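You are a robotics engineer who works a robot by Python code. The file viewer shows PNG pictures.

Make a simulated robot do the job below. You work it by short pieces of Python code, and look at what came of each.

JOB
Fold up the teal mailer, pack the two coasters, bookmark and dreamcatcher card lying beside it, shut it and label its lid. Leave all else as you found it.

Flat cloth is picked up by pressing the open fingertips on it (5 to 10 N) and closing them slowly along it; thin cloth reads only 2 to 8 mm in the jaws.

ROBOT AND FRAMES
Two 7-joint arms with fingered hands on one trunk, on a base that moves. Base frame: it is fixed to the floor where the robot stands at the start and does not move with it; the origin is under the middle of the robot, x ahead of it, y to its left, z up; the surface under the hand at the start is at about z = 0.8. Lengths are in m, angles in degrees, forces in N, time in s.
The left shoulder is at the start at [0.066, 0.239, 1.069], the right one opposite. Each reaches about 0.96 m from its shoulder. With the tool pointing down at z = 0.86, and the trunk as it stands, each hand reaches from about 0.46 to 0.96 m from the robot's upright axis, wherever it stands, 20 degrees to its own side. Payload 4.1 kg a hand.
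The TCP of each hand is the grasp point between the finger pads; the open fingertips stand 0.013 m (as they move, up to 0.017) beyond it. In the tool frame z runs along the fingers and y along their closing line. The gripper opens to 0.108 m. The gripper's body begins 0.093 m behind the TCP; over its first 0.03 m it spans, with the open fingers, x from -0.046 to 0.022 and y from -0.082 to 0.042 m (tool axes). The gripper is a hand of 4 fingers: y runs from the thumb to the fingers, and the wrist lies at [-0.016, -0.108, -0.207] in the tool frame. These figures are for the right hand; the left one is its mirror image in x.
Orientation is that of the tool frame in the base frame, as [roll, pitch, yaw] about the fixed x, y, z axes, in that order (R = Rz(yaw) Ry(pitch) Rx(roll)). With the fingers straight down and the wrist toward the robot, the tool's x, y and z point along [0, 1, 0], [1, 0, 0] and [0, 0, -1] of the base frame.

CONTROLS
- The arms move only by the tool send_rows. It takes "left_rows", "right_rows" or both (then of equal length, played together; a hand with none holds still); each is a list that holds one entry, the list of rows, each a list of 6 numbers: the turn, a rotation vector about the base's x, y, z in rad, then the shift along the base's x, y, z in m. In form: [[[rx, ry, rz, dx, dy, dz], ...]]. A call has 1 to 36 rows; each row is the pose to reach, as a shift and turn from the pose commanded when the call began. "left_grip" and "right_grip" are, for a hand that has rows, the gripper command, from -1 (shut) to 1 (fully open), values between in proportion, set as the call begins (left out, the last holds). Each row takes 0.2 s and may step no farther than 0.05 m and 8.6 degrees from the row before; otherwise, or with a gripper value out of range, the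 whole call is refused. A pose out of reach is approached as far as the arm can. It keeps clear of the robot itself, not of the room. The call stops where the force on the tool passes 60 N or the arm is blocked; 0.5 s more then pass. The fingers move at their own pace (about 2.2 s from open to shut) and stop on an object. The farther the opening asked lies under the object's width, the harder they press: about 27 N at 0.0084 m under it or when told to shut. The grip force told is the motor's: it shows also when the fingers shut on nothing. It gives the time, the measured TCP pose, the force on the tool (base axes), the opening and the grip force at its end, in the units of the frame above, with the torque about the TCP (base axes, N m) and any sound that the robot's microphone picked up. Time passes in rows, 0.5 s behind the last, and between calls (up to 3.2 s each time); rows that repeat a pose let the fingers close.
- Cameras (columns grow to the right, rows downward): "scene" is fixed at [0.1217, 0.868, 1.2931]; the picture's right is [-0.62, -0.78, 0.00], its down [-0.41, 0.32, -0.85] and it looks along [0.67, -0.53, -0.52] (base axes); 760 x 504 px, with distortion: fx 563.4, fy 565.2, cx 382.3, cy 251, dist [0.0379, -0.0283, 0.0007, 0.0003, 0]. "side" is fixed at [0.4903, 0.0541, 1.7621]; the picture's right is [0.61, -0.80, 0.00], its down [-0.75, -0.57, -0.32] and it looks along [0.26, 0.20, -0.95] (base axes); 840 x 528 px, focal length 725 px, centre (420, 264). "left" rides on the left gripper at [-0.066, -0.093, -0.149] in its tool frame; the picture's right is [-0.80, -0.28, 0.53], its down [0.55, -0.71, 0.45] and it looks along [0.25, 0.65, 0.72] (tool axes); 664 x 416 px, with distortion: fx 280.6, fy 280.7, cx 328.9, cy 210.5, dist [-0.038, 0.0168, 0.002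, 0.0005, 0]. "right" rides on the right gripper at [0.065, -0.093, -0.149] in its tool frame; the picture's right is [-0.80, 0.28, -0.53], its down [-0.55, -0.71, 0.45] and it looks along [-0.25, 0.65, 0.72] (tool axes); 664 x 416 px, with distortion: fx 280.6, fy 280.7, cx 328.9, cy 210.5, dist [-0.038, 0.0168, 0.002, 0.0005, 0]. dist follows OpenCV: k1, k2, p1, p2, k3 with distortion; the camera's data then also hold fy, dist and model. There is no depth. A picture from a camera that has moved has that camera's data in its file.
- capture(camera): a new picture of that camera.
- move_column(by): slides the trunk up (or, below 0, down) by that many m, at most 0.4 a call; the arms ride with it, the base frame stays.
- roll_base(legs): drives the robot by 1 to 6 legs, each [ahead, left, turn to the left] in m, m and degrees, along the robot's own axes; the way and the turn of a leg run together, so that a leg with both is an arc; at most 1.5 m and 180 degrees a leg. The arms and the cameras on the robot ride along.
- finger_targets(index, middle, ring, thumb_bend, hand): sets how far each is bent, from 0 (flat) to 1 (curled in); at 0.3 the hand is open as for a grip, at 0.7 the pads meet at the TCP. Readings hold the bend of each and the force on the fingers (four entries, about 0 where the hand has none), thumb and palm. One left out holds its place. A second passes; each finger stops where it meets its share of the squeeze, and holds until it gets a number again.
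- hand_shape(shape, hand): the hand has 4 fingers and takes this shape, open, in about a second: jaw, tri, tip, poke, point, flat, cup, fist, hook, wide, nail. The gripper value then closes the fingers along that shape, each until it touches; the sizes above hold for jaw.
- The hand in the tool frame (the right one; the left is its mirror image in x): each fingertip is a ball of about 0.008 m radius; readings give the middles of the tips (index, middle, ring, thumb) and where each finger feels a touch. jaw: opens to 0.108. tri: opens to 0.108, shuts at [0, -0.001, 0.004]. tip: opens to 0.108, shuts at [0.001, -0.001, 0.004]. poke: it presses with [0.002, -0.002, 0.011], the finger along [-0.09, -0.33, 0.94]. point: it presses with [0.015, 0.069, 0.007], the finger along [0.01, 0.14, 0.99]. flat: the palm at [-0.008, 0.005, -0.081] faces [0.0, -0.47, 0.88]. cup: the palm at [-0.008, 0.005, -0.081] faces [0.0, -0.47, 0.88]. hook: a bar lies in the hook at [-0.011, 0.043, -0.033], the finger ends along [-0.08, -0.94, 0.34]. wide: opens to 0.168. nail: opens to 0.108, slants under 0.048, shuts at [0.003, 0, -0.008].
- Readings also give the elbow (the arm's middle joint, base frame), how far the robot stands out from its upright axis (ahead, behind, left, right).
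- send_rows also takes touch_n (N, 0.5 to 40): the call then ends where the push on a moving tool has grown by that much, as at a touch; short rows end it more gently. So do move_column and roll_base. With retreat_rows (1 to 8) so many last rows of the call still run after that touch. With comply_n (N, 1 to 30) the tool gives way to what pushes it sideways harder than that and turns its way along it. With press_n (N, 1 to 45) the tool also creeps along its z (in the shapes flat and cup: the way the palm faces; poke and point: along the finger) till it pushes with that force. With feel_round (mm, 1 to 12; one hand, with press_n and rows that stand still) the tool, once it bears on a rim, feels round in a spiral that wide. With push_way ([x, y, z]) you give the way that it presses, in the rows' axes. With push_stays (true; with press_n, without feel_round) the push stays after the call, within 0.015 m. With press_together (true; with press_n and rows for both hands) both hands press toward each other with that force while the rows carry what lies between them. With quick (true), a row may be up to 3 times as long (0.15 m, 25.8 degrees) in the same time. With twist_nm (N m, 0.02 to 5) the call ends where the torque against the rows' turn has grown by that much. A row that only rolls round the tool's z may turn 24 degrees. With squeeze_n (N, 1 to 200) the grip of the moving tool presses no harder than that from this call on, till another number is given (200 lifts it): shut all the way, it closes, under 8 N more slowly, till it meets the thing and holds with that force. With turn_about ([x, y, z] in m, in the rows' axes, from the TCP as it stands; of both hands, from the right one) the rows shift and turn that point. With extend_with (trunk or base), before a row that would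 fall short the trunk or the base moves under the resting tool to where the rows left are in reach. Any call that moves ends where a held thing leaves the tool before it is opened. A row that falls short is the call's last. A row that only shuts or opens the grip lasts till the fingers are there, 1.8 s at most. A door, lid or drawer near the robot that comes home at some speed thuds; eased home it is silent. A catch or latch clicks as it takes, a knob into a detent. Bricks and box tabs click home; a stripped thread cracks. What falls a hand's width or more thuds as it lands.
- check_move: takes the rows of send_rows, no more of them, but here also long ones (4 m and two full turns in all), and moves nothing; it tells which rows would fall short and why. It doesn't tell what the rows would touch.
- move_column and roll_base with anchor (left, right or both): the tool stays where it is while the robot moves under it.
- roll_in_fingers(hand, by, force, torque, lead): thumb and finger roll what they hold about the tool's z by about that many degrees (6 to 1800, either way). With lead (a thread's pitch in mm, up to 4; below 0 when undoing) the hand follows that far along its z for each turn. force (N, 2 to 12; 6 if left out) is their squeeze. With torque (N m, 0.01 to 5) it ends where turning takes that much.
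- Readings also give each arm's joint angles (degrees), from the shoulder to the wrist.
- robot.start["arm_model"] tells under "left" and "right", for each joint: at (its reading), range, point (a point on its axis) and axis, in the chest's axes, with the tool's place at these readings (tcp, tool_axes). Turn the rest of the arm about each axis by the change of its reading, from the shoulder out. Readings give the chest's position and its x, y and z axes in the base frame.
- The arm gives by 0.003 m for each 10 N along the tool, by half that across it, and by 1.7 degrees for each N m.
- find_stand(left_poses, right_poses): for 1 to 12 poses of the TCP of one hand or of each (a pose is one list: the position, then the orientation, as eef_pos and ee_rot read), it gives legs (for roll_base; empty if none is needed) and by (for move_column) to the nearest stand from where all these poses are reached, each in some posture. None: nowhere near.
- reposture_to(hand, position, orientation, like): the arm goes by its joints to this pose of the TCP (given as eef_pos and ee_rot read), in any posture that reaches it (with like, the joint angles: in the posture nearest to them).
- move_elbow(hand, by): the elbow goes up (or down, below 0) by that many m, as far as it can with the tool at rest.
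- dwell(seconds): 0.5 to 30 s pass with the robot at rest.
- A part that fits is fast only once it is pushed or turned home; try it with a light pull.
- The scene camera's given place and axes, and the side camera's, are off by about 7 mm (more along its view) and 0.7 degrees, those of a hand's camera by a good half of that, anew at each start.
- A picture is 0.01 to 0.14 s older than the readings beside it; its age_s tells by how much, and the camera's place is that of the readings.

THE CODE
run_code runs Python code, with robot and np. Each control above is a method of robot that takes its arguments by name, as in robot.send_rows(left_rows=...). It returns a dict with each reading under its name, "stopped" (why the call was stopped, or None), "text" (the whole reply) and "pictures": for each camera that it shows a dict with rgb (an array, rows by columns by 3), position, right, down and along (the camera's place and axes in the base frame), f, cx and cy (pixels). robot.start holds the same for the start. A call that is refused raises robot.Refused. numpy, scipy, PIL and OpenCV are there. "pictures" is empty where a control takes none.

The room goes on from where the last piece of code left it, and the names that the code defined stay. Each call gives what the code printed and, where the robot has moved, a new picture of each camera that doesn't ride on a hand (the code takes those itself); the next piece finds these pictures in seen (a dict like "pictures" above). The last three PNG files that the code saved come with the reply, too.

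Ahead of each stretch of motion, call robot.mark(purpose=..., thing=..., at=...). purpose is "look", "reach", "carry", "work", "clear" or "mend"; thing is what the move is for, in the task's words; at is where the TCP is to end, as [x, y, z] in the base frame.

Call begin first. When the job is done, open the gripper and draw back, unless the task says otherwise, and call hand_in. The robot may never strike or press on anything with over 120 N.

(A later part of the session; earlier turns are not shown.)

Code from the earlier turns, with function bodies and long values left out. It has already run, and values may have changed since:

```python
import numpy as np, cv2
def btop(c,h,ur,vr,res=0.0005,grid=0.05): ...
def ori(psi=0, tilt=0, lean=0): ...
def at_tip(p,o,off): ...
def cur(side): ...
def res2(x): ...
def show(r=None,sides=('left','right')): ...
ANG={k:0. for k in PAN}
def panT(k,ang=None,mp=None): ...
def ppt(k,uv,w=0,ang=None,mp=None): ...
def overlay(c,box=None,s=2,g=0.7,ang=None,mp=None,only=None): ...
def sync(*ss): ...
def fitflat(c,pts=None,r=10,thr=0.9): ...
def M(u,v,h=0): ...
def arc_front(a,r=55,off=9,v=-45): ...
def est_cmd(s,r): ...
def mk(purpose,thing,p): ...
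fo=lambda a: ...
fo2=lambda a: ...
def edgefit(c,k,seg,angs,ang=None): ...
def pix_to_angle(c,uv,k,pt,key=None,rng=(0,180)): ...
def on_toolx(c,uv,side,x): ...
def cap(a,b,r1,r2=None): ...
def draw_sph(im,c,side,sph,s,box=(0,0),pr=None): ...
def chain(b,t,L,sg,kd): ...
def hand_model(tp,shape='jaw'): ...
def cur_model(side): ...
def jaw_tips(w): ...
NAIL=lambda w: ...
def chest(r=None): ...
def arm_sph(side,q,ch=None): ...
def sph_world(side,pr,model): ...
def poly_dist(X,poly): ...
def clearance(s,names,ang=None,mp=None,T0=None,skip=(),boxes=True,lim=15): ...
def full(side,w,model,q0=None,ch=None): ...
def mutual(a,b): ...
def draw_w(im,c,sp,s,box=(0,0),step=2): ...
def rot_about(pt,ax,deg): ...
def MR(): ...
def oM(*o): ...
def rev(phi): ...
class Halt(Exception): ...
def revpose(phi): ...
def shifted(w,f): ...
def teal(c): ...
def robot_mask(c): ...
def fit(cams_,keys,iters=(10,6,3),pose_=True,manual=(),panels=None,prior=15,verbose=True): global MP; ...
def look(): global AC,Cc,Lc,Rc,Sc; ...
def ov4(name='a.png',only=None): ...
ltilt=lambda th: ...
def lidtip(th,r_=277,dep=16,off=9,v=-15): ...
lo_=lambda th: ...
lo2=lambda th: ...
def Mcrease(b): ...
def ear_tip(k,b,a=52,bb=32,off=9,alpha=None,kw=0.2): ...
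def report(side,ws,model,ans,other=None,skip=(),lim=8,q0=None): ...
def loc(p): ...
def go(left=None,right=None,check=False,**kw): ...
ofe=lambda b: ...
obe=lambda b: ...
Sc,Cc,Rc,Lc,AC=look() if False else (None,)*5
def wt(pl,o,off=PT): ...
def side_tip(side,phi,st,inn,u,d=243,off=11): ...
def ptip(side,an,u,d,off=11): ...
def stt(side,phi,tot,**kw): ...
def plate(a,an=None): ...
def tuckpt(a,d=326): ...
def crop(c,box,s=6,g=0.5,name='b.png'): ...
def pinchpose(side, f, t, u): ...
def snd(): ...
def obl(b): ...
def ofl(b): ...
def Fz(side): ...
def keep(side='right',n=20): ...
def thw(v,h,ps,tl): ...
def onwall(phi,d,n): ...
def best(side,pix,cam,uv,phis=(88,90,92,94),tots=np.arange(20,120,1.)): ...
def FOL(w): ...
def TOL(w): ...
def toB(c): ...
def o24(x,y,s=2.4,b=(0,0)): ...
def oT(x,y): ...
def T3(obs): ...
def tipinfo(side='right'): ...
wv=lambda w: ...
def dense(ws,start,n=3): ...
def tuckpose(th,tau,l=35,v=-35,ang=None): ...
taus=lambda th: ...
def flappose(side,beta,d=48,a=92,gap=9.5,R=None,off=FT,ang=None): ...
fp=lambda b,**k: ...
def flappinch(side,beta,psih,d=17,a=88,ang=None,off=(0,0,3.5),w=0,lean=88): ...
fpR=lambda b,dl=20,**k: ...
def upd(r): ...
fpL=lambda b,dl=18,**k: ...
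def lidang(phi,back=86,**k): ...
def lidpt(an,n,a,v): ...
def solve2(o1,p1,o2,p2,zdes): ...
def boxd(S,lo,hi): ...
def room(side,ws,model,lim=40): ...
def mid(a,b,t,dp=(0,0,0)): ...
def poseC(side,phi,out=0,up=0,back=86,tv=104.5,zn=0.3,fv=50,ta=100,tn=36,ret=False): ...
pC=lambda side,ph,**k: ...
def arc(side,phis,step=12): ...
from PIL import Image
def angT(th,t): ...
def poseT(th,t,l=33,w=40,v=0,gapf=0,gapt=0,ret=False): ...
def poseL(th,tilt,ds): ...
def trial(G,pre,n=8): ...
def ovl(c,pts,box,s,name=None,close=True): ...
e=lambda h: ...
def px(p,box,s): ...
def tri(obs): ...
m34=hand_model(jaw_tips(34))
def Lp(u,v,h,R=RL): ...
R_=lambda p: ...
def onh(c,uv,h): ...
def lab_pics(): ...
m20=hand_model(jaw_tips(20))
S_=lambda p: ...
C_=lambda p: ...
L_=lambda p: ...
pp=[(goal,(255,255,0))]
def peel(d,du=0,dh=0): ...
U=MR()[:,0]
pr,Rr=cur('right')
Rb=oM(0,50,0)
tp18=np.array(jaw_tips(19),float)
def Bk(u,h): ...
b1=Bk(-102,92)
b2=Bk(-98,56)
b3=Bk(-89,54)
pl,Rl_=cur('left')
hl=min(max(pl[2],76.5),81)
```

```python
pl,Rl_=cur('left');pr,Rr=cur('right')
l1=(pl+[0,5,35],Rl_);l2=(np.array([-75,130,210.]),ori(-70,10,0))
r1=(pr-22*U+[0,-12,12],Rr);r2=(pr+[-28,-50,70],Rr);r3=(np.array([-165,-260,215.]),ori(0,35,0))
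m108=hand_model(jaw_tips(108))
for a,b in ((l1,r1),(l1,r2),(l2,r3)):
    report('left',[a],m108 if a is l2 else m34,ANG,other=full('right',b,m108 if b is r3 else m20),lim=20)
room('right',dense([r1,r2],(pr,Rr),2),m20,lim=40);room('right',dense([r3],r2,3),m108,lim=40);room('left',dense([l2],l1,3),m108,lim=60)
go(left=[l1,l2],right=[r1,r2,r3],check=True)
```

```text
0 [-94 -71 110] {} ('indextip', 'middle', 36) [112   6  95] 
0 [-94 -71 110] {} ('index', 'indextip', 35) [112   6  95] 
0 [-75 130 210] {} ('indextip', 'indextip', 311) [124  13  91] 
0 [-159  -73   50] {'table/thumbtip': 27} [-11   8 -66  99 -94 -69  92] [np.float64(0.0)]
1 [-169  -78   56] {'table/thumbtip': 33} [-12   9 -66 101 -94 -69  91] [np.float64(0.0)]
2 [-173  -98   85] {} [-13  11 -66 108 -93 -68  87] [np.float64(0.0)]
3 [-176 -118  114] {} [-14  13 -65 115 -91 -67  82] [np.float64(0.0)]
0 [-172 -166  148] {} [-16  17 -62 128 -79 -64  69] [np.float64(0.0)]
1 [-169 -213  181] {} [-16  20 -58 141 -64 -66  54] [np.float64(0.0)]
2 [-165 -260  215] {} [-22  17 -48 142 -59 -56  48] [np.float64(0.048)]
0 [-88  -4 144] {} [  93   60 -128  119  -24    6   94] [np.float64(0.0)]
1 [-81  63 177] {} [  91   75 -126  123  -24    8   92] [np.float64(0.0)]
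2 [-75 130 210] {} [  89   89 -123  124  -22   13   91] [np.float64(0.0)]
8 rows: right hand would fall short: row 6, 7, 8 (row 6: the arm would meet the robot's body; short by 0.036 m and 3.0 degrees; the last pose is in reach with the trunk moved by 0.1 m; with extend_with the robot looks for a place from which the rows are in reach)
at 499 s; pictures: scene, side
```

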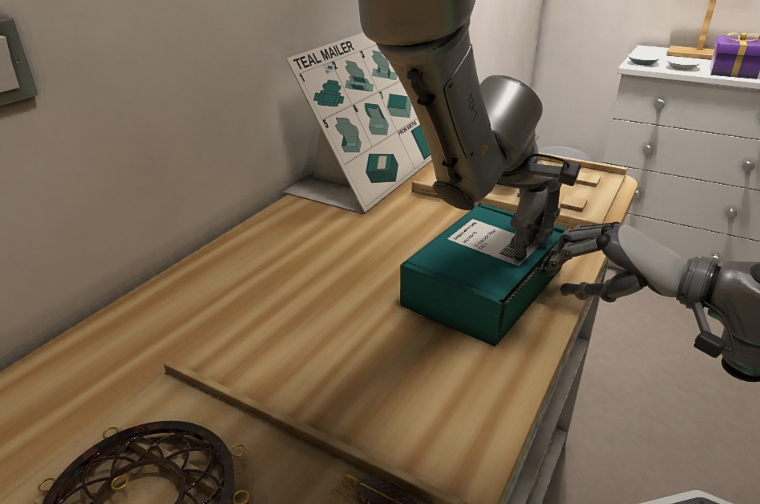

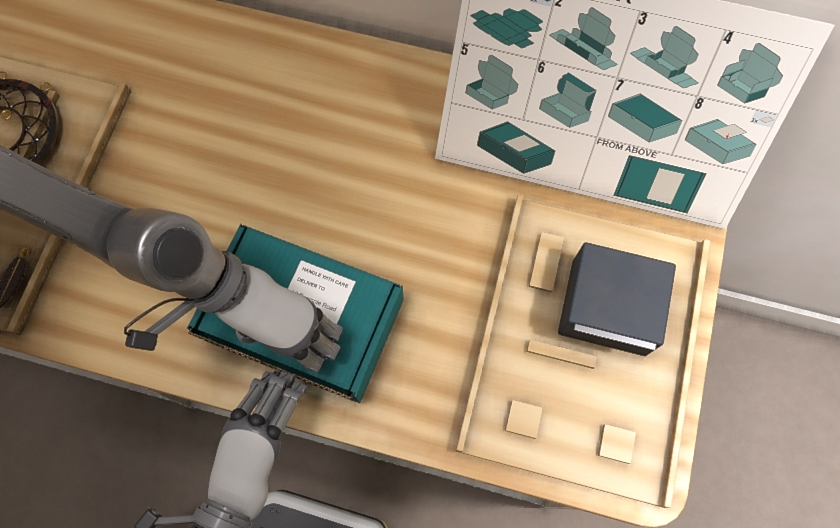

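```python
r3=(np.array([-120,-330,185.]),ori(15,45,0));l2=(np.array([-60,135,200.]),ori(-85,10,0))
go(left=[l1,l1,l2],right=[r1,r2,r3],check=True)
room('right',dense([r3],r2,3),m108,lim=40)
mk('clear','mailer',r3[0])
r=go(left=[(pl+[0,0,14],Rl_,10),(pl+[0,20,60],Rl_)],right=[(*r1,15),r2],quiet=True)
r=go(left=[l2],right=[r3],lg=108,rg=wv(108))
look()
fit(AC,['lid'],iters=(4,3,2),pose_=True)
ov4()
a=btop(Sc,0.068,(-0.14,0.06),(-0.2,0.08),0.0002,0.02);Image.fromarray(a).save('b.png')
ovl(Cc,[],[380,180,600,360],7,'c.png');None
```

```text
9 rows: every row is in reach
0 [-157 -189  138] {} [-14  27 -60 128 -78 -59  78] [np.float64(0.0)]
1 [-139 -259  161] {} [-13  43 -51 136 -64 -51  80] [np.float64(0.0)]
2 [-120 -330  185] {} [-16  61 -36 137 -56 -36  94] [np.float64(0.0)]
t 502.5 stopped: None
  left tcp [-60.  134.9 199. ] ori [-84.7  10.1   0.2] F [-0.3 -0.3 -0.4] w 0.1055 gf 0.1 jaw ff [0.0, 0.0, 0.0, 0.1, 0.1, 0.0]
     tips [[-62, 73, 206], [-45, 75, 205], [-28, 76, 210], [-58, 196, 186]] touch None q [87, 84, -120, 115, -18, 28, 78]
  right tcp [-119.6 -329.2  183.2] ori [14.8 45.1  0.7] F [0.6 0.3 0.7] w 0.1087 gf 0.0 wide ff [0.0, 0.0, 0.0, 0.1, 0.1, 0.0]
     tips [[-77, -308, 224], [-72, -326, 224], [-69, -346, 227], [-158, -346, 138]] touch None q [-16, 63, -37, 137, -59, -36, 98]
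MP [-41.4 -60.1  -6.7] {'lid': (87.7, 173)} n 1189 med 0.69
at 502 s; pictures: scene, side, a.png, b.png, c.png
```

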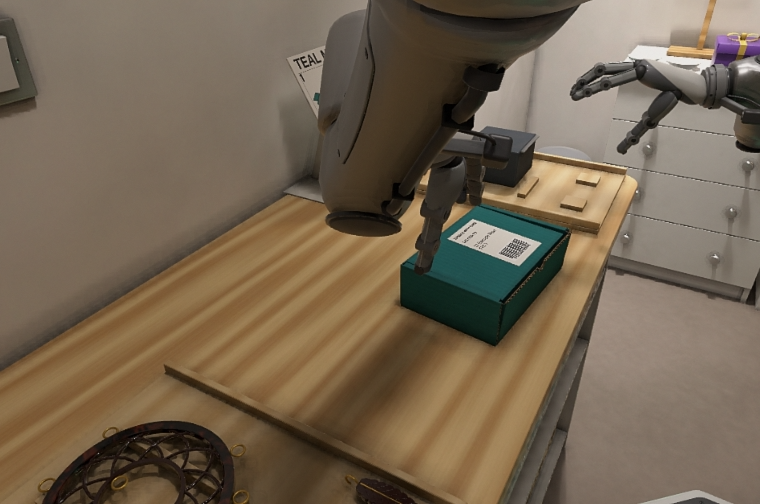

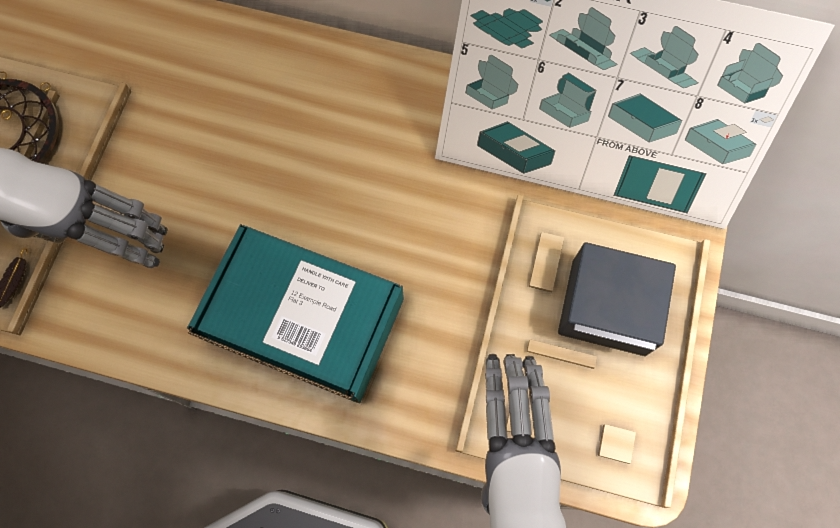

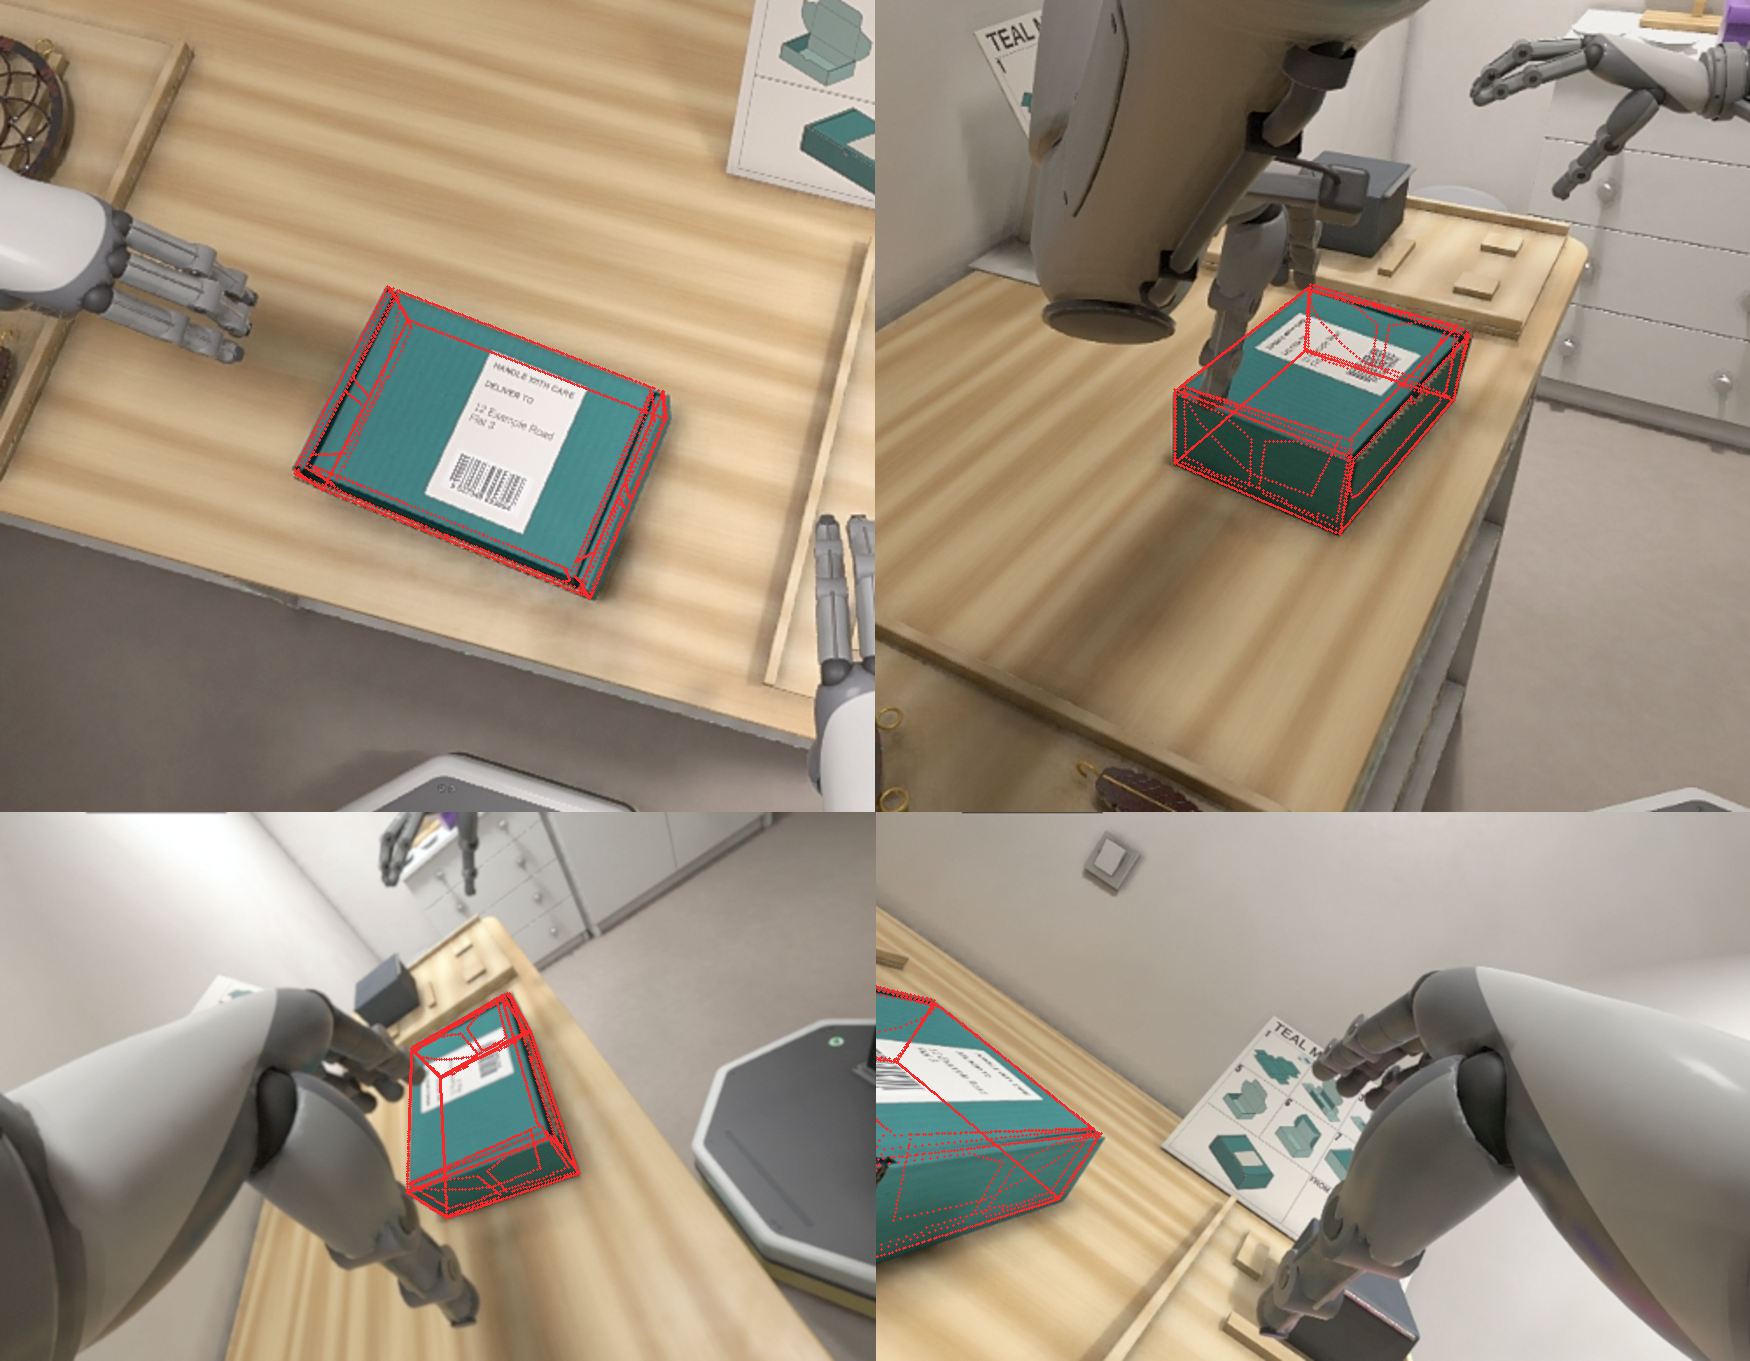

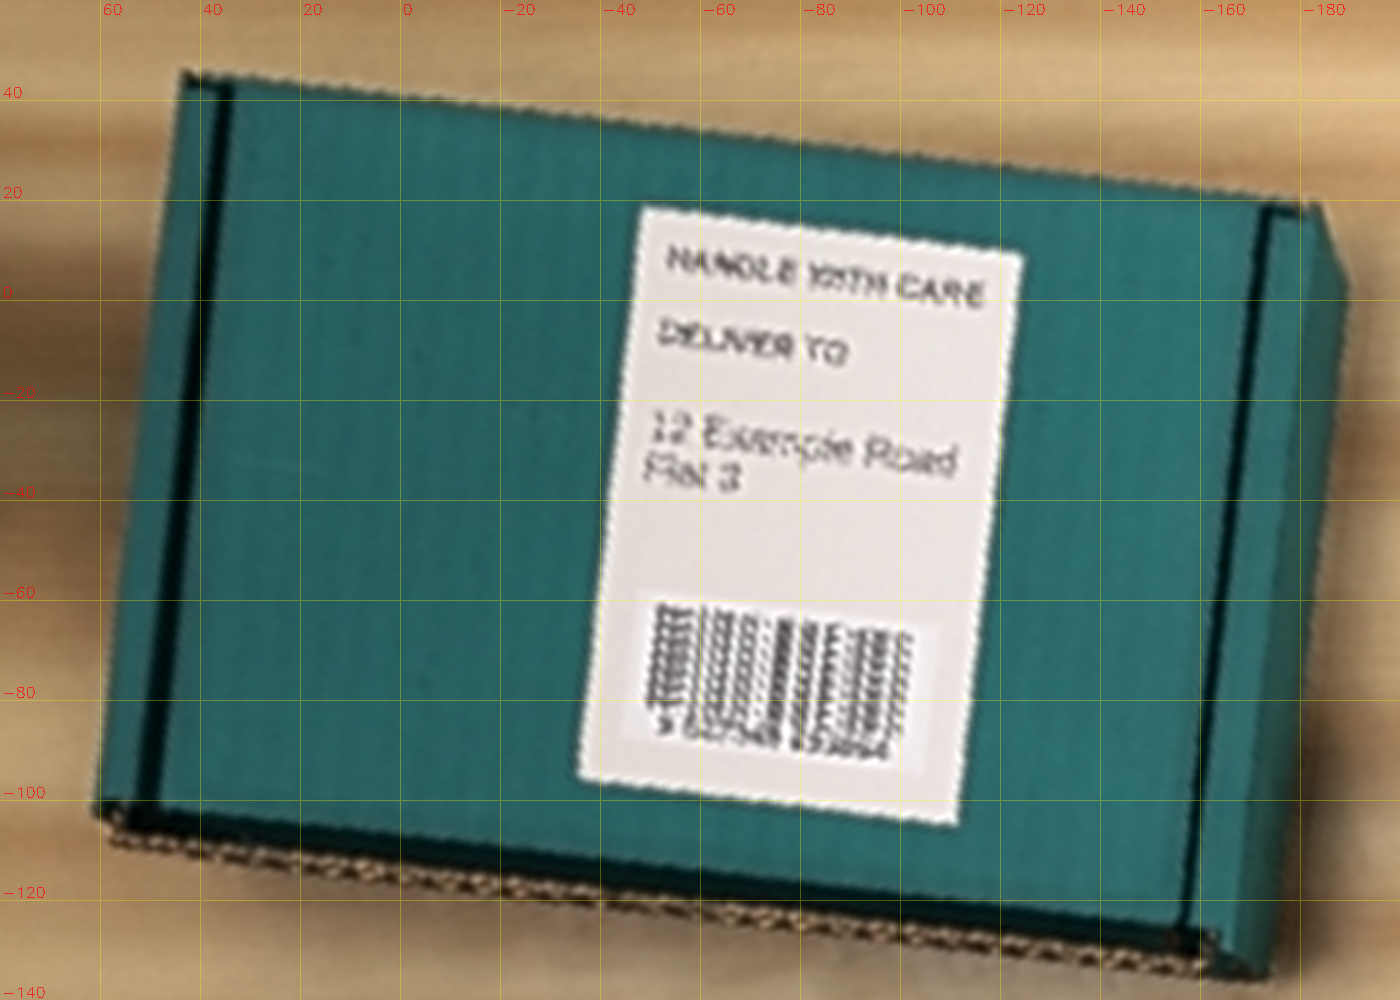

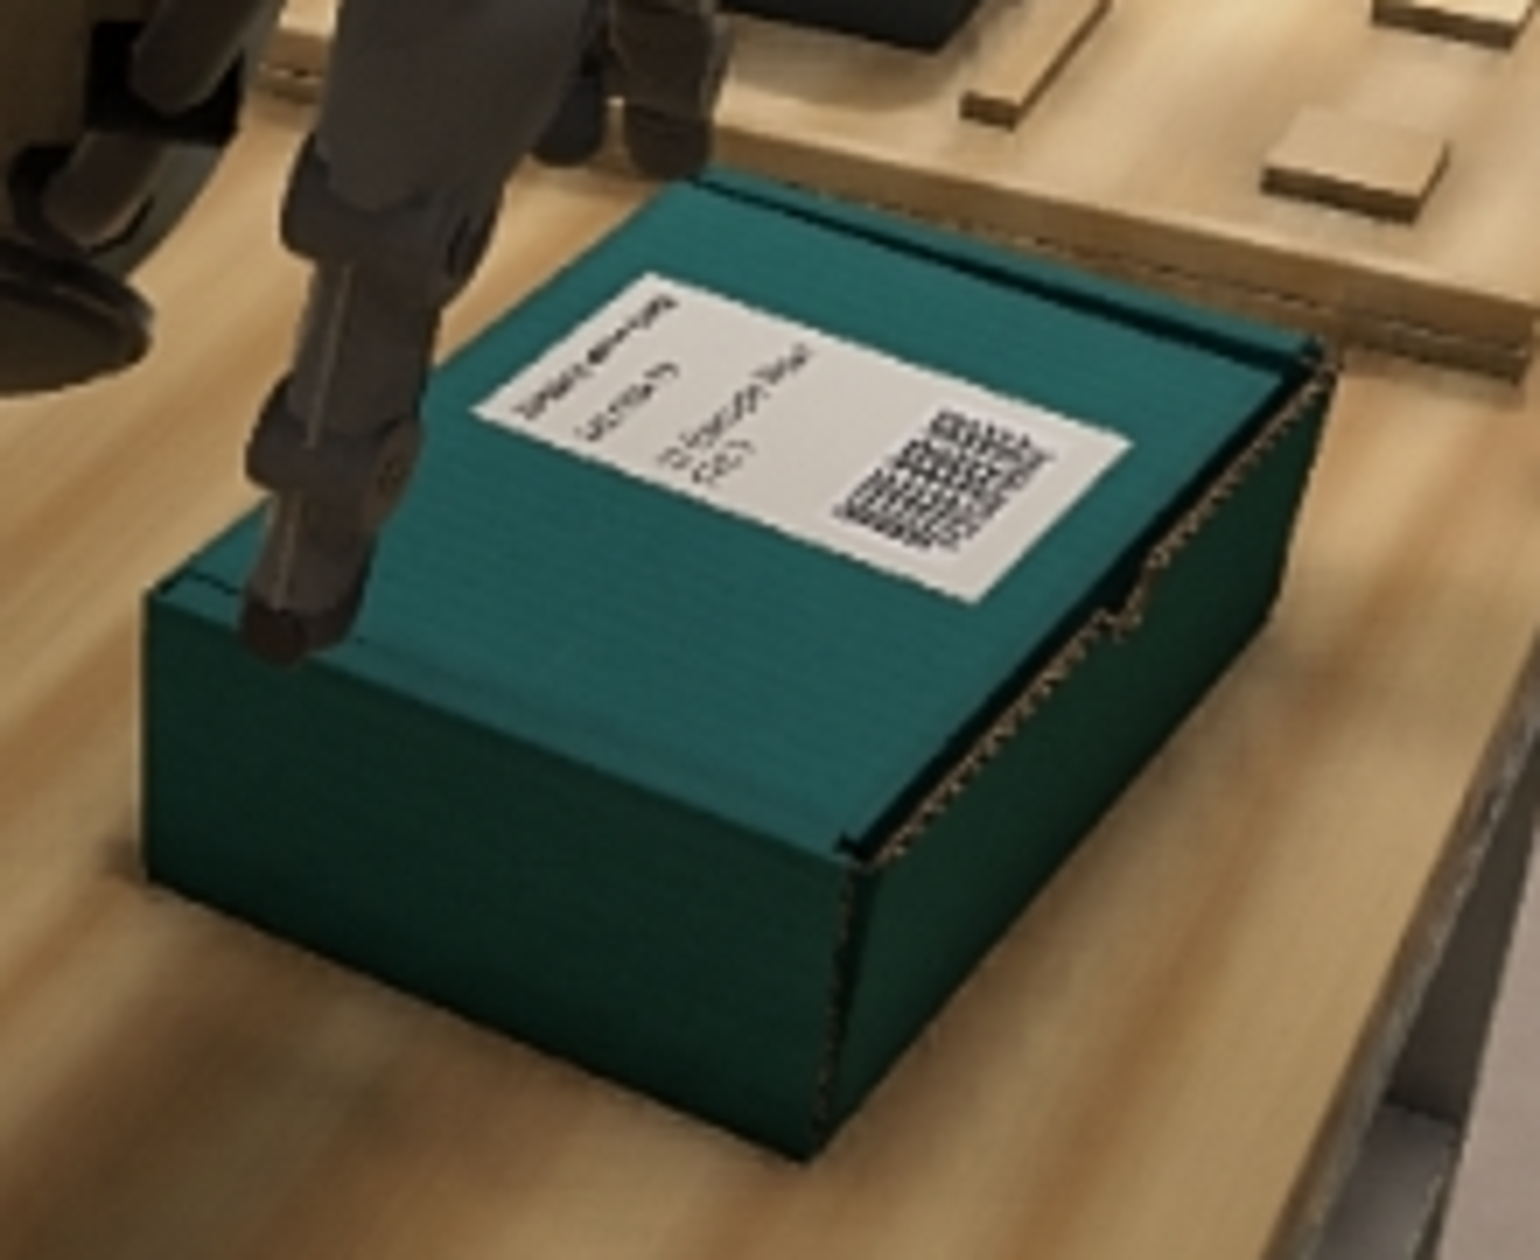

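```python
s=robot.start['pictures']
Image.fromarray(np.vstack([np.hstack([s['side']['rgb'],Sc['rgb']]),np.pad(np.hstack([s['scene']['rgb'],Cc['rgb']]),((0,0),(0,160),(0,0)))])).save('a.png')
```

```text
at 502 s; pictures: a.png
```

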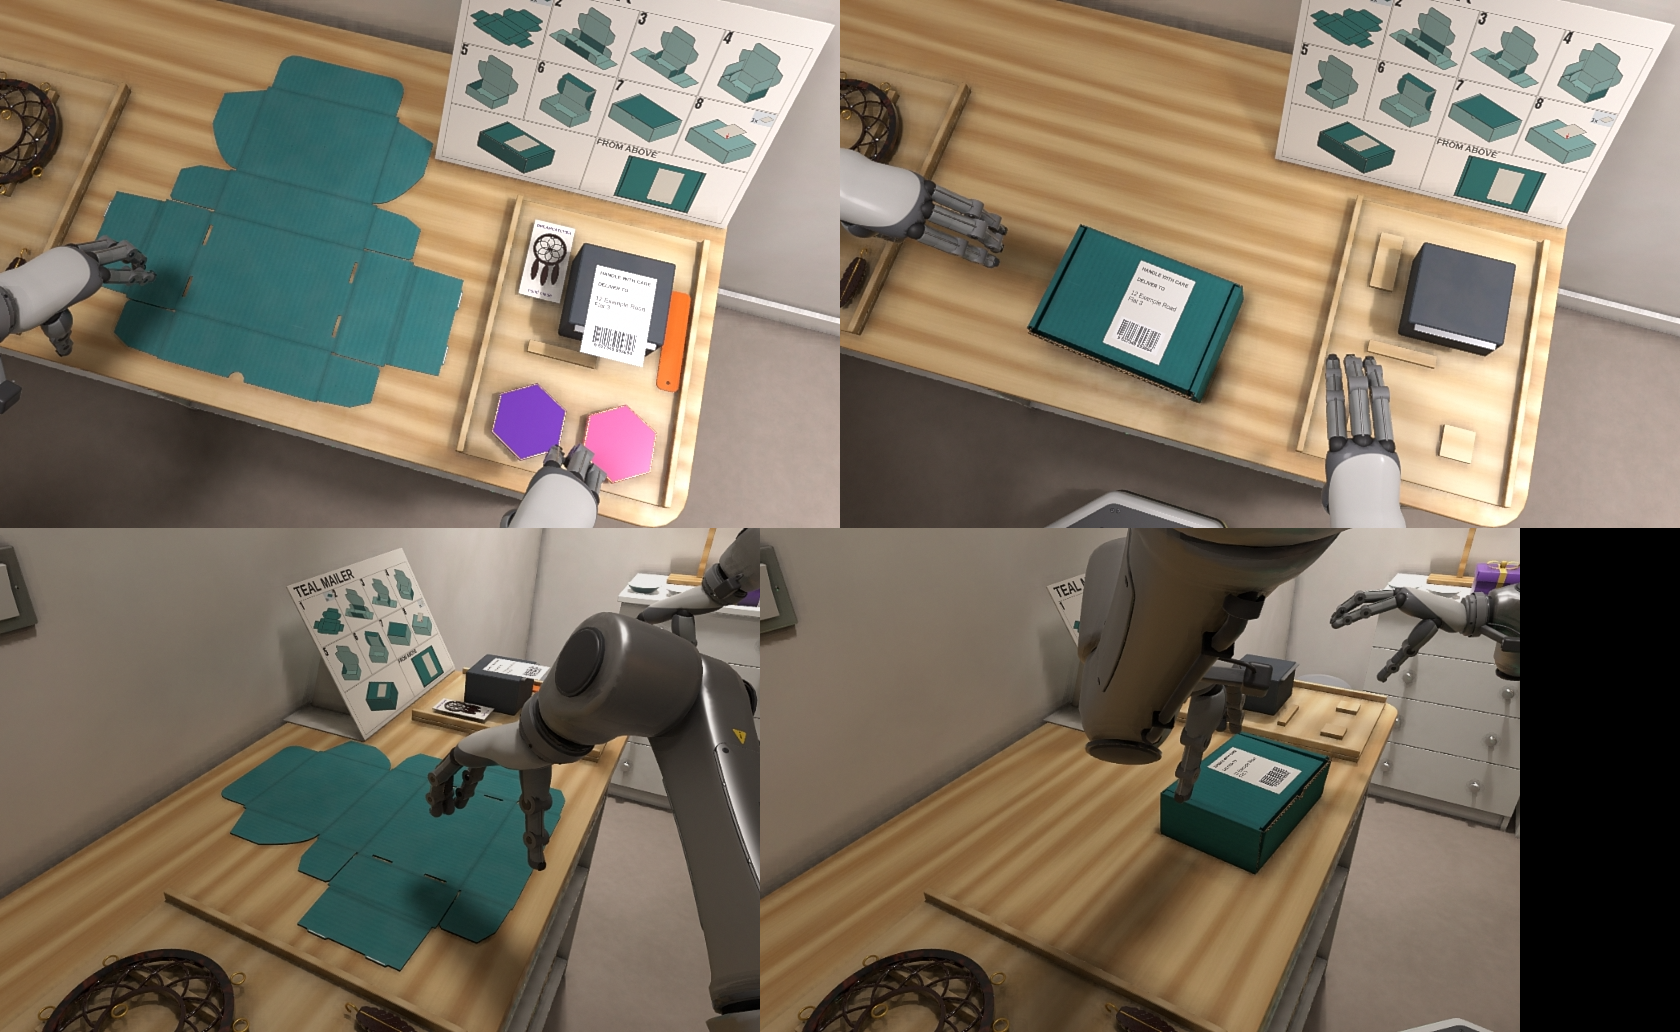

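Request:
hand_in()

```text
Handed in.
```

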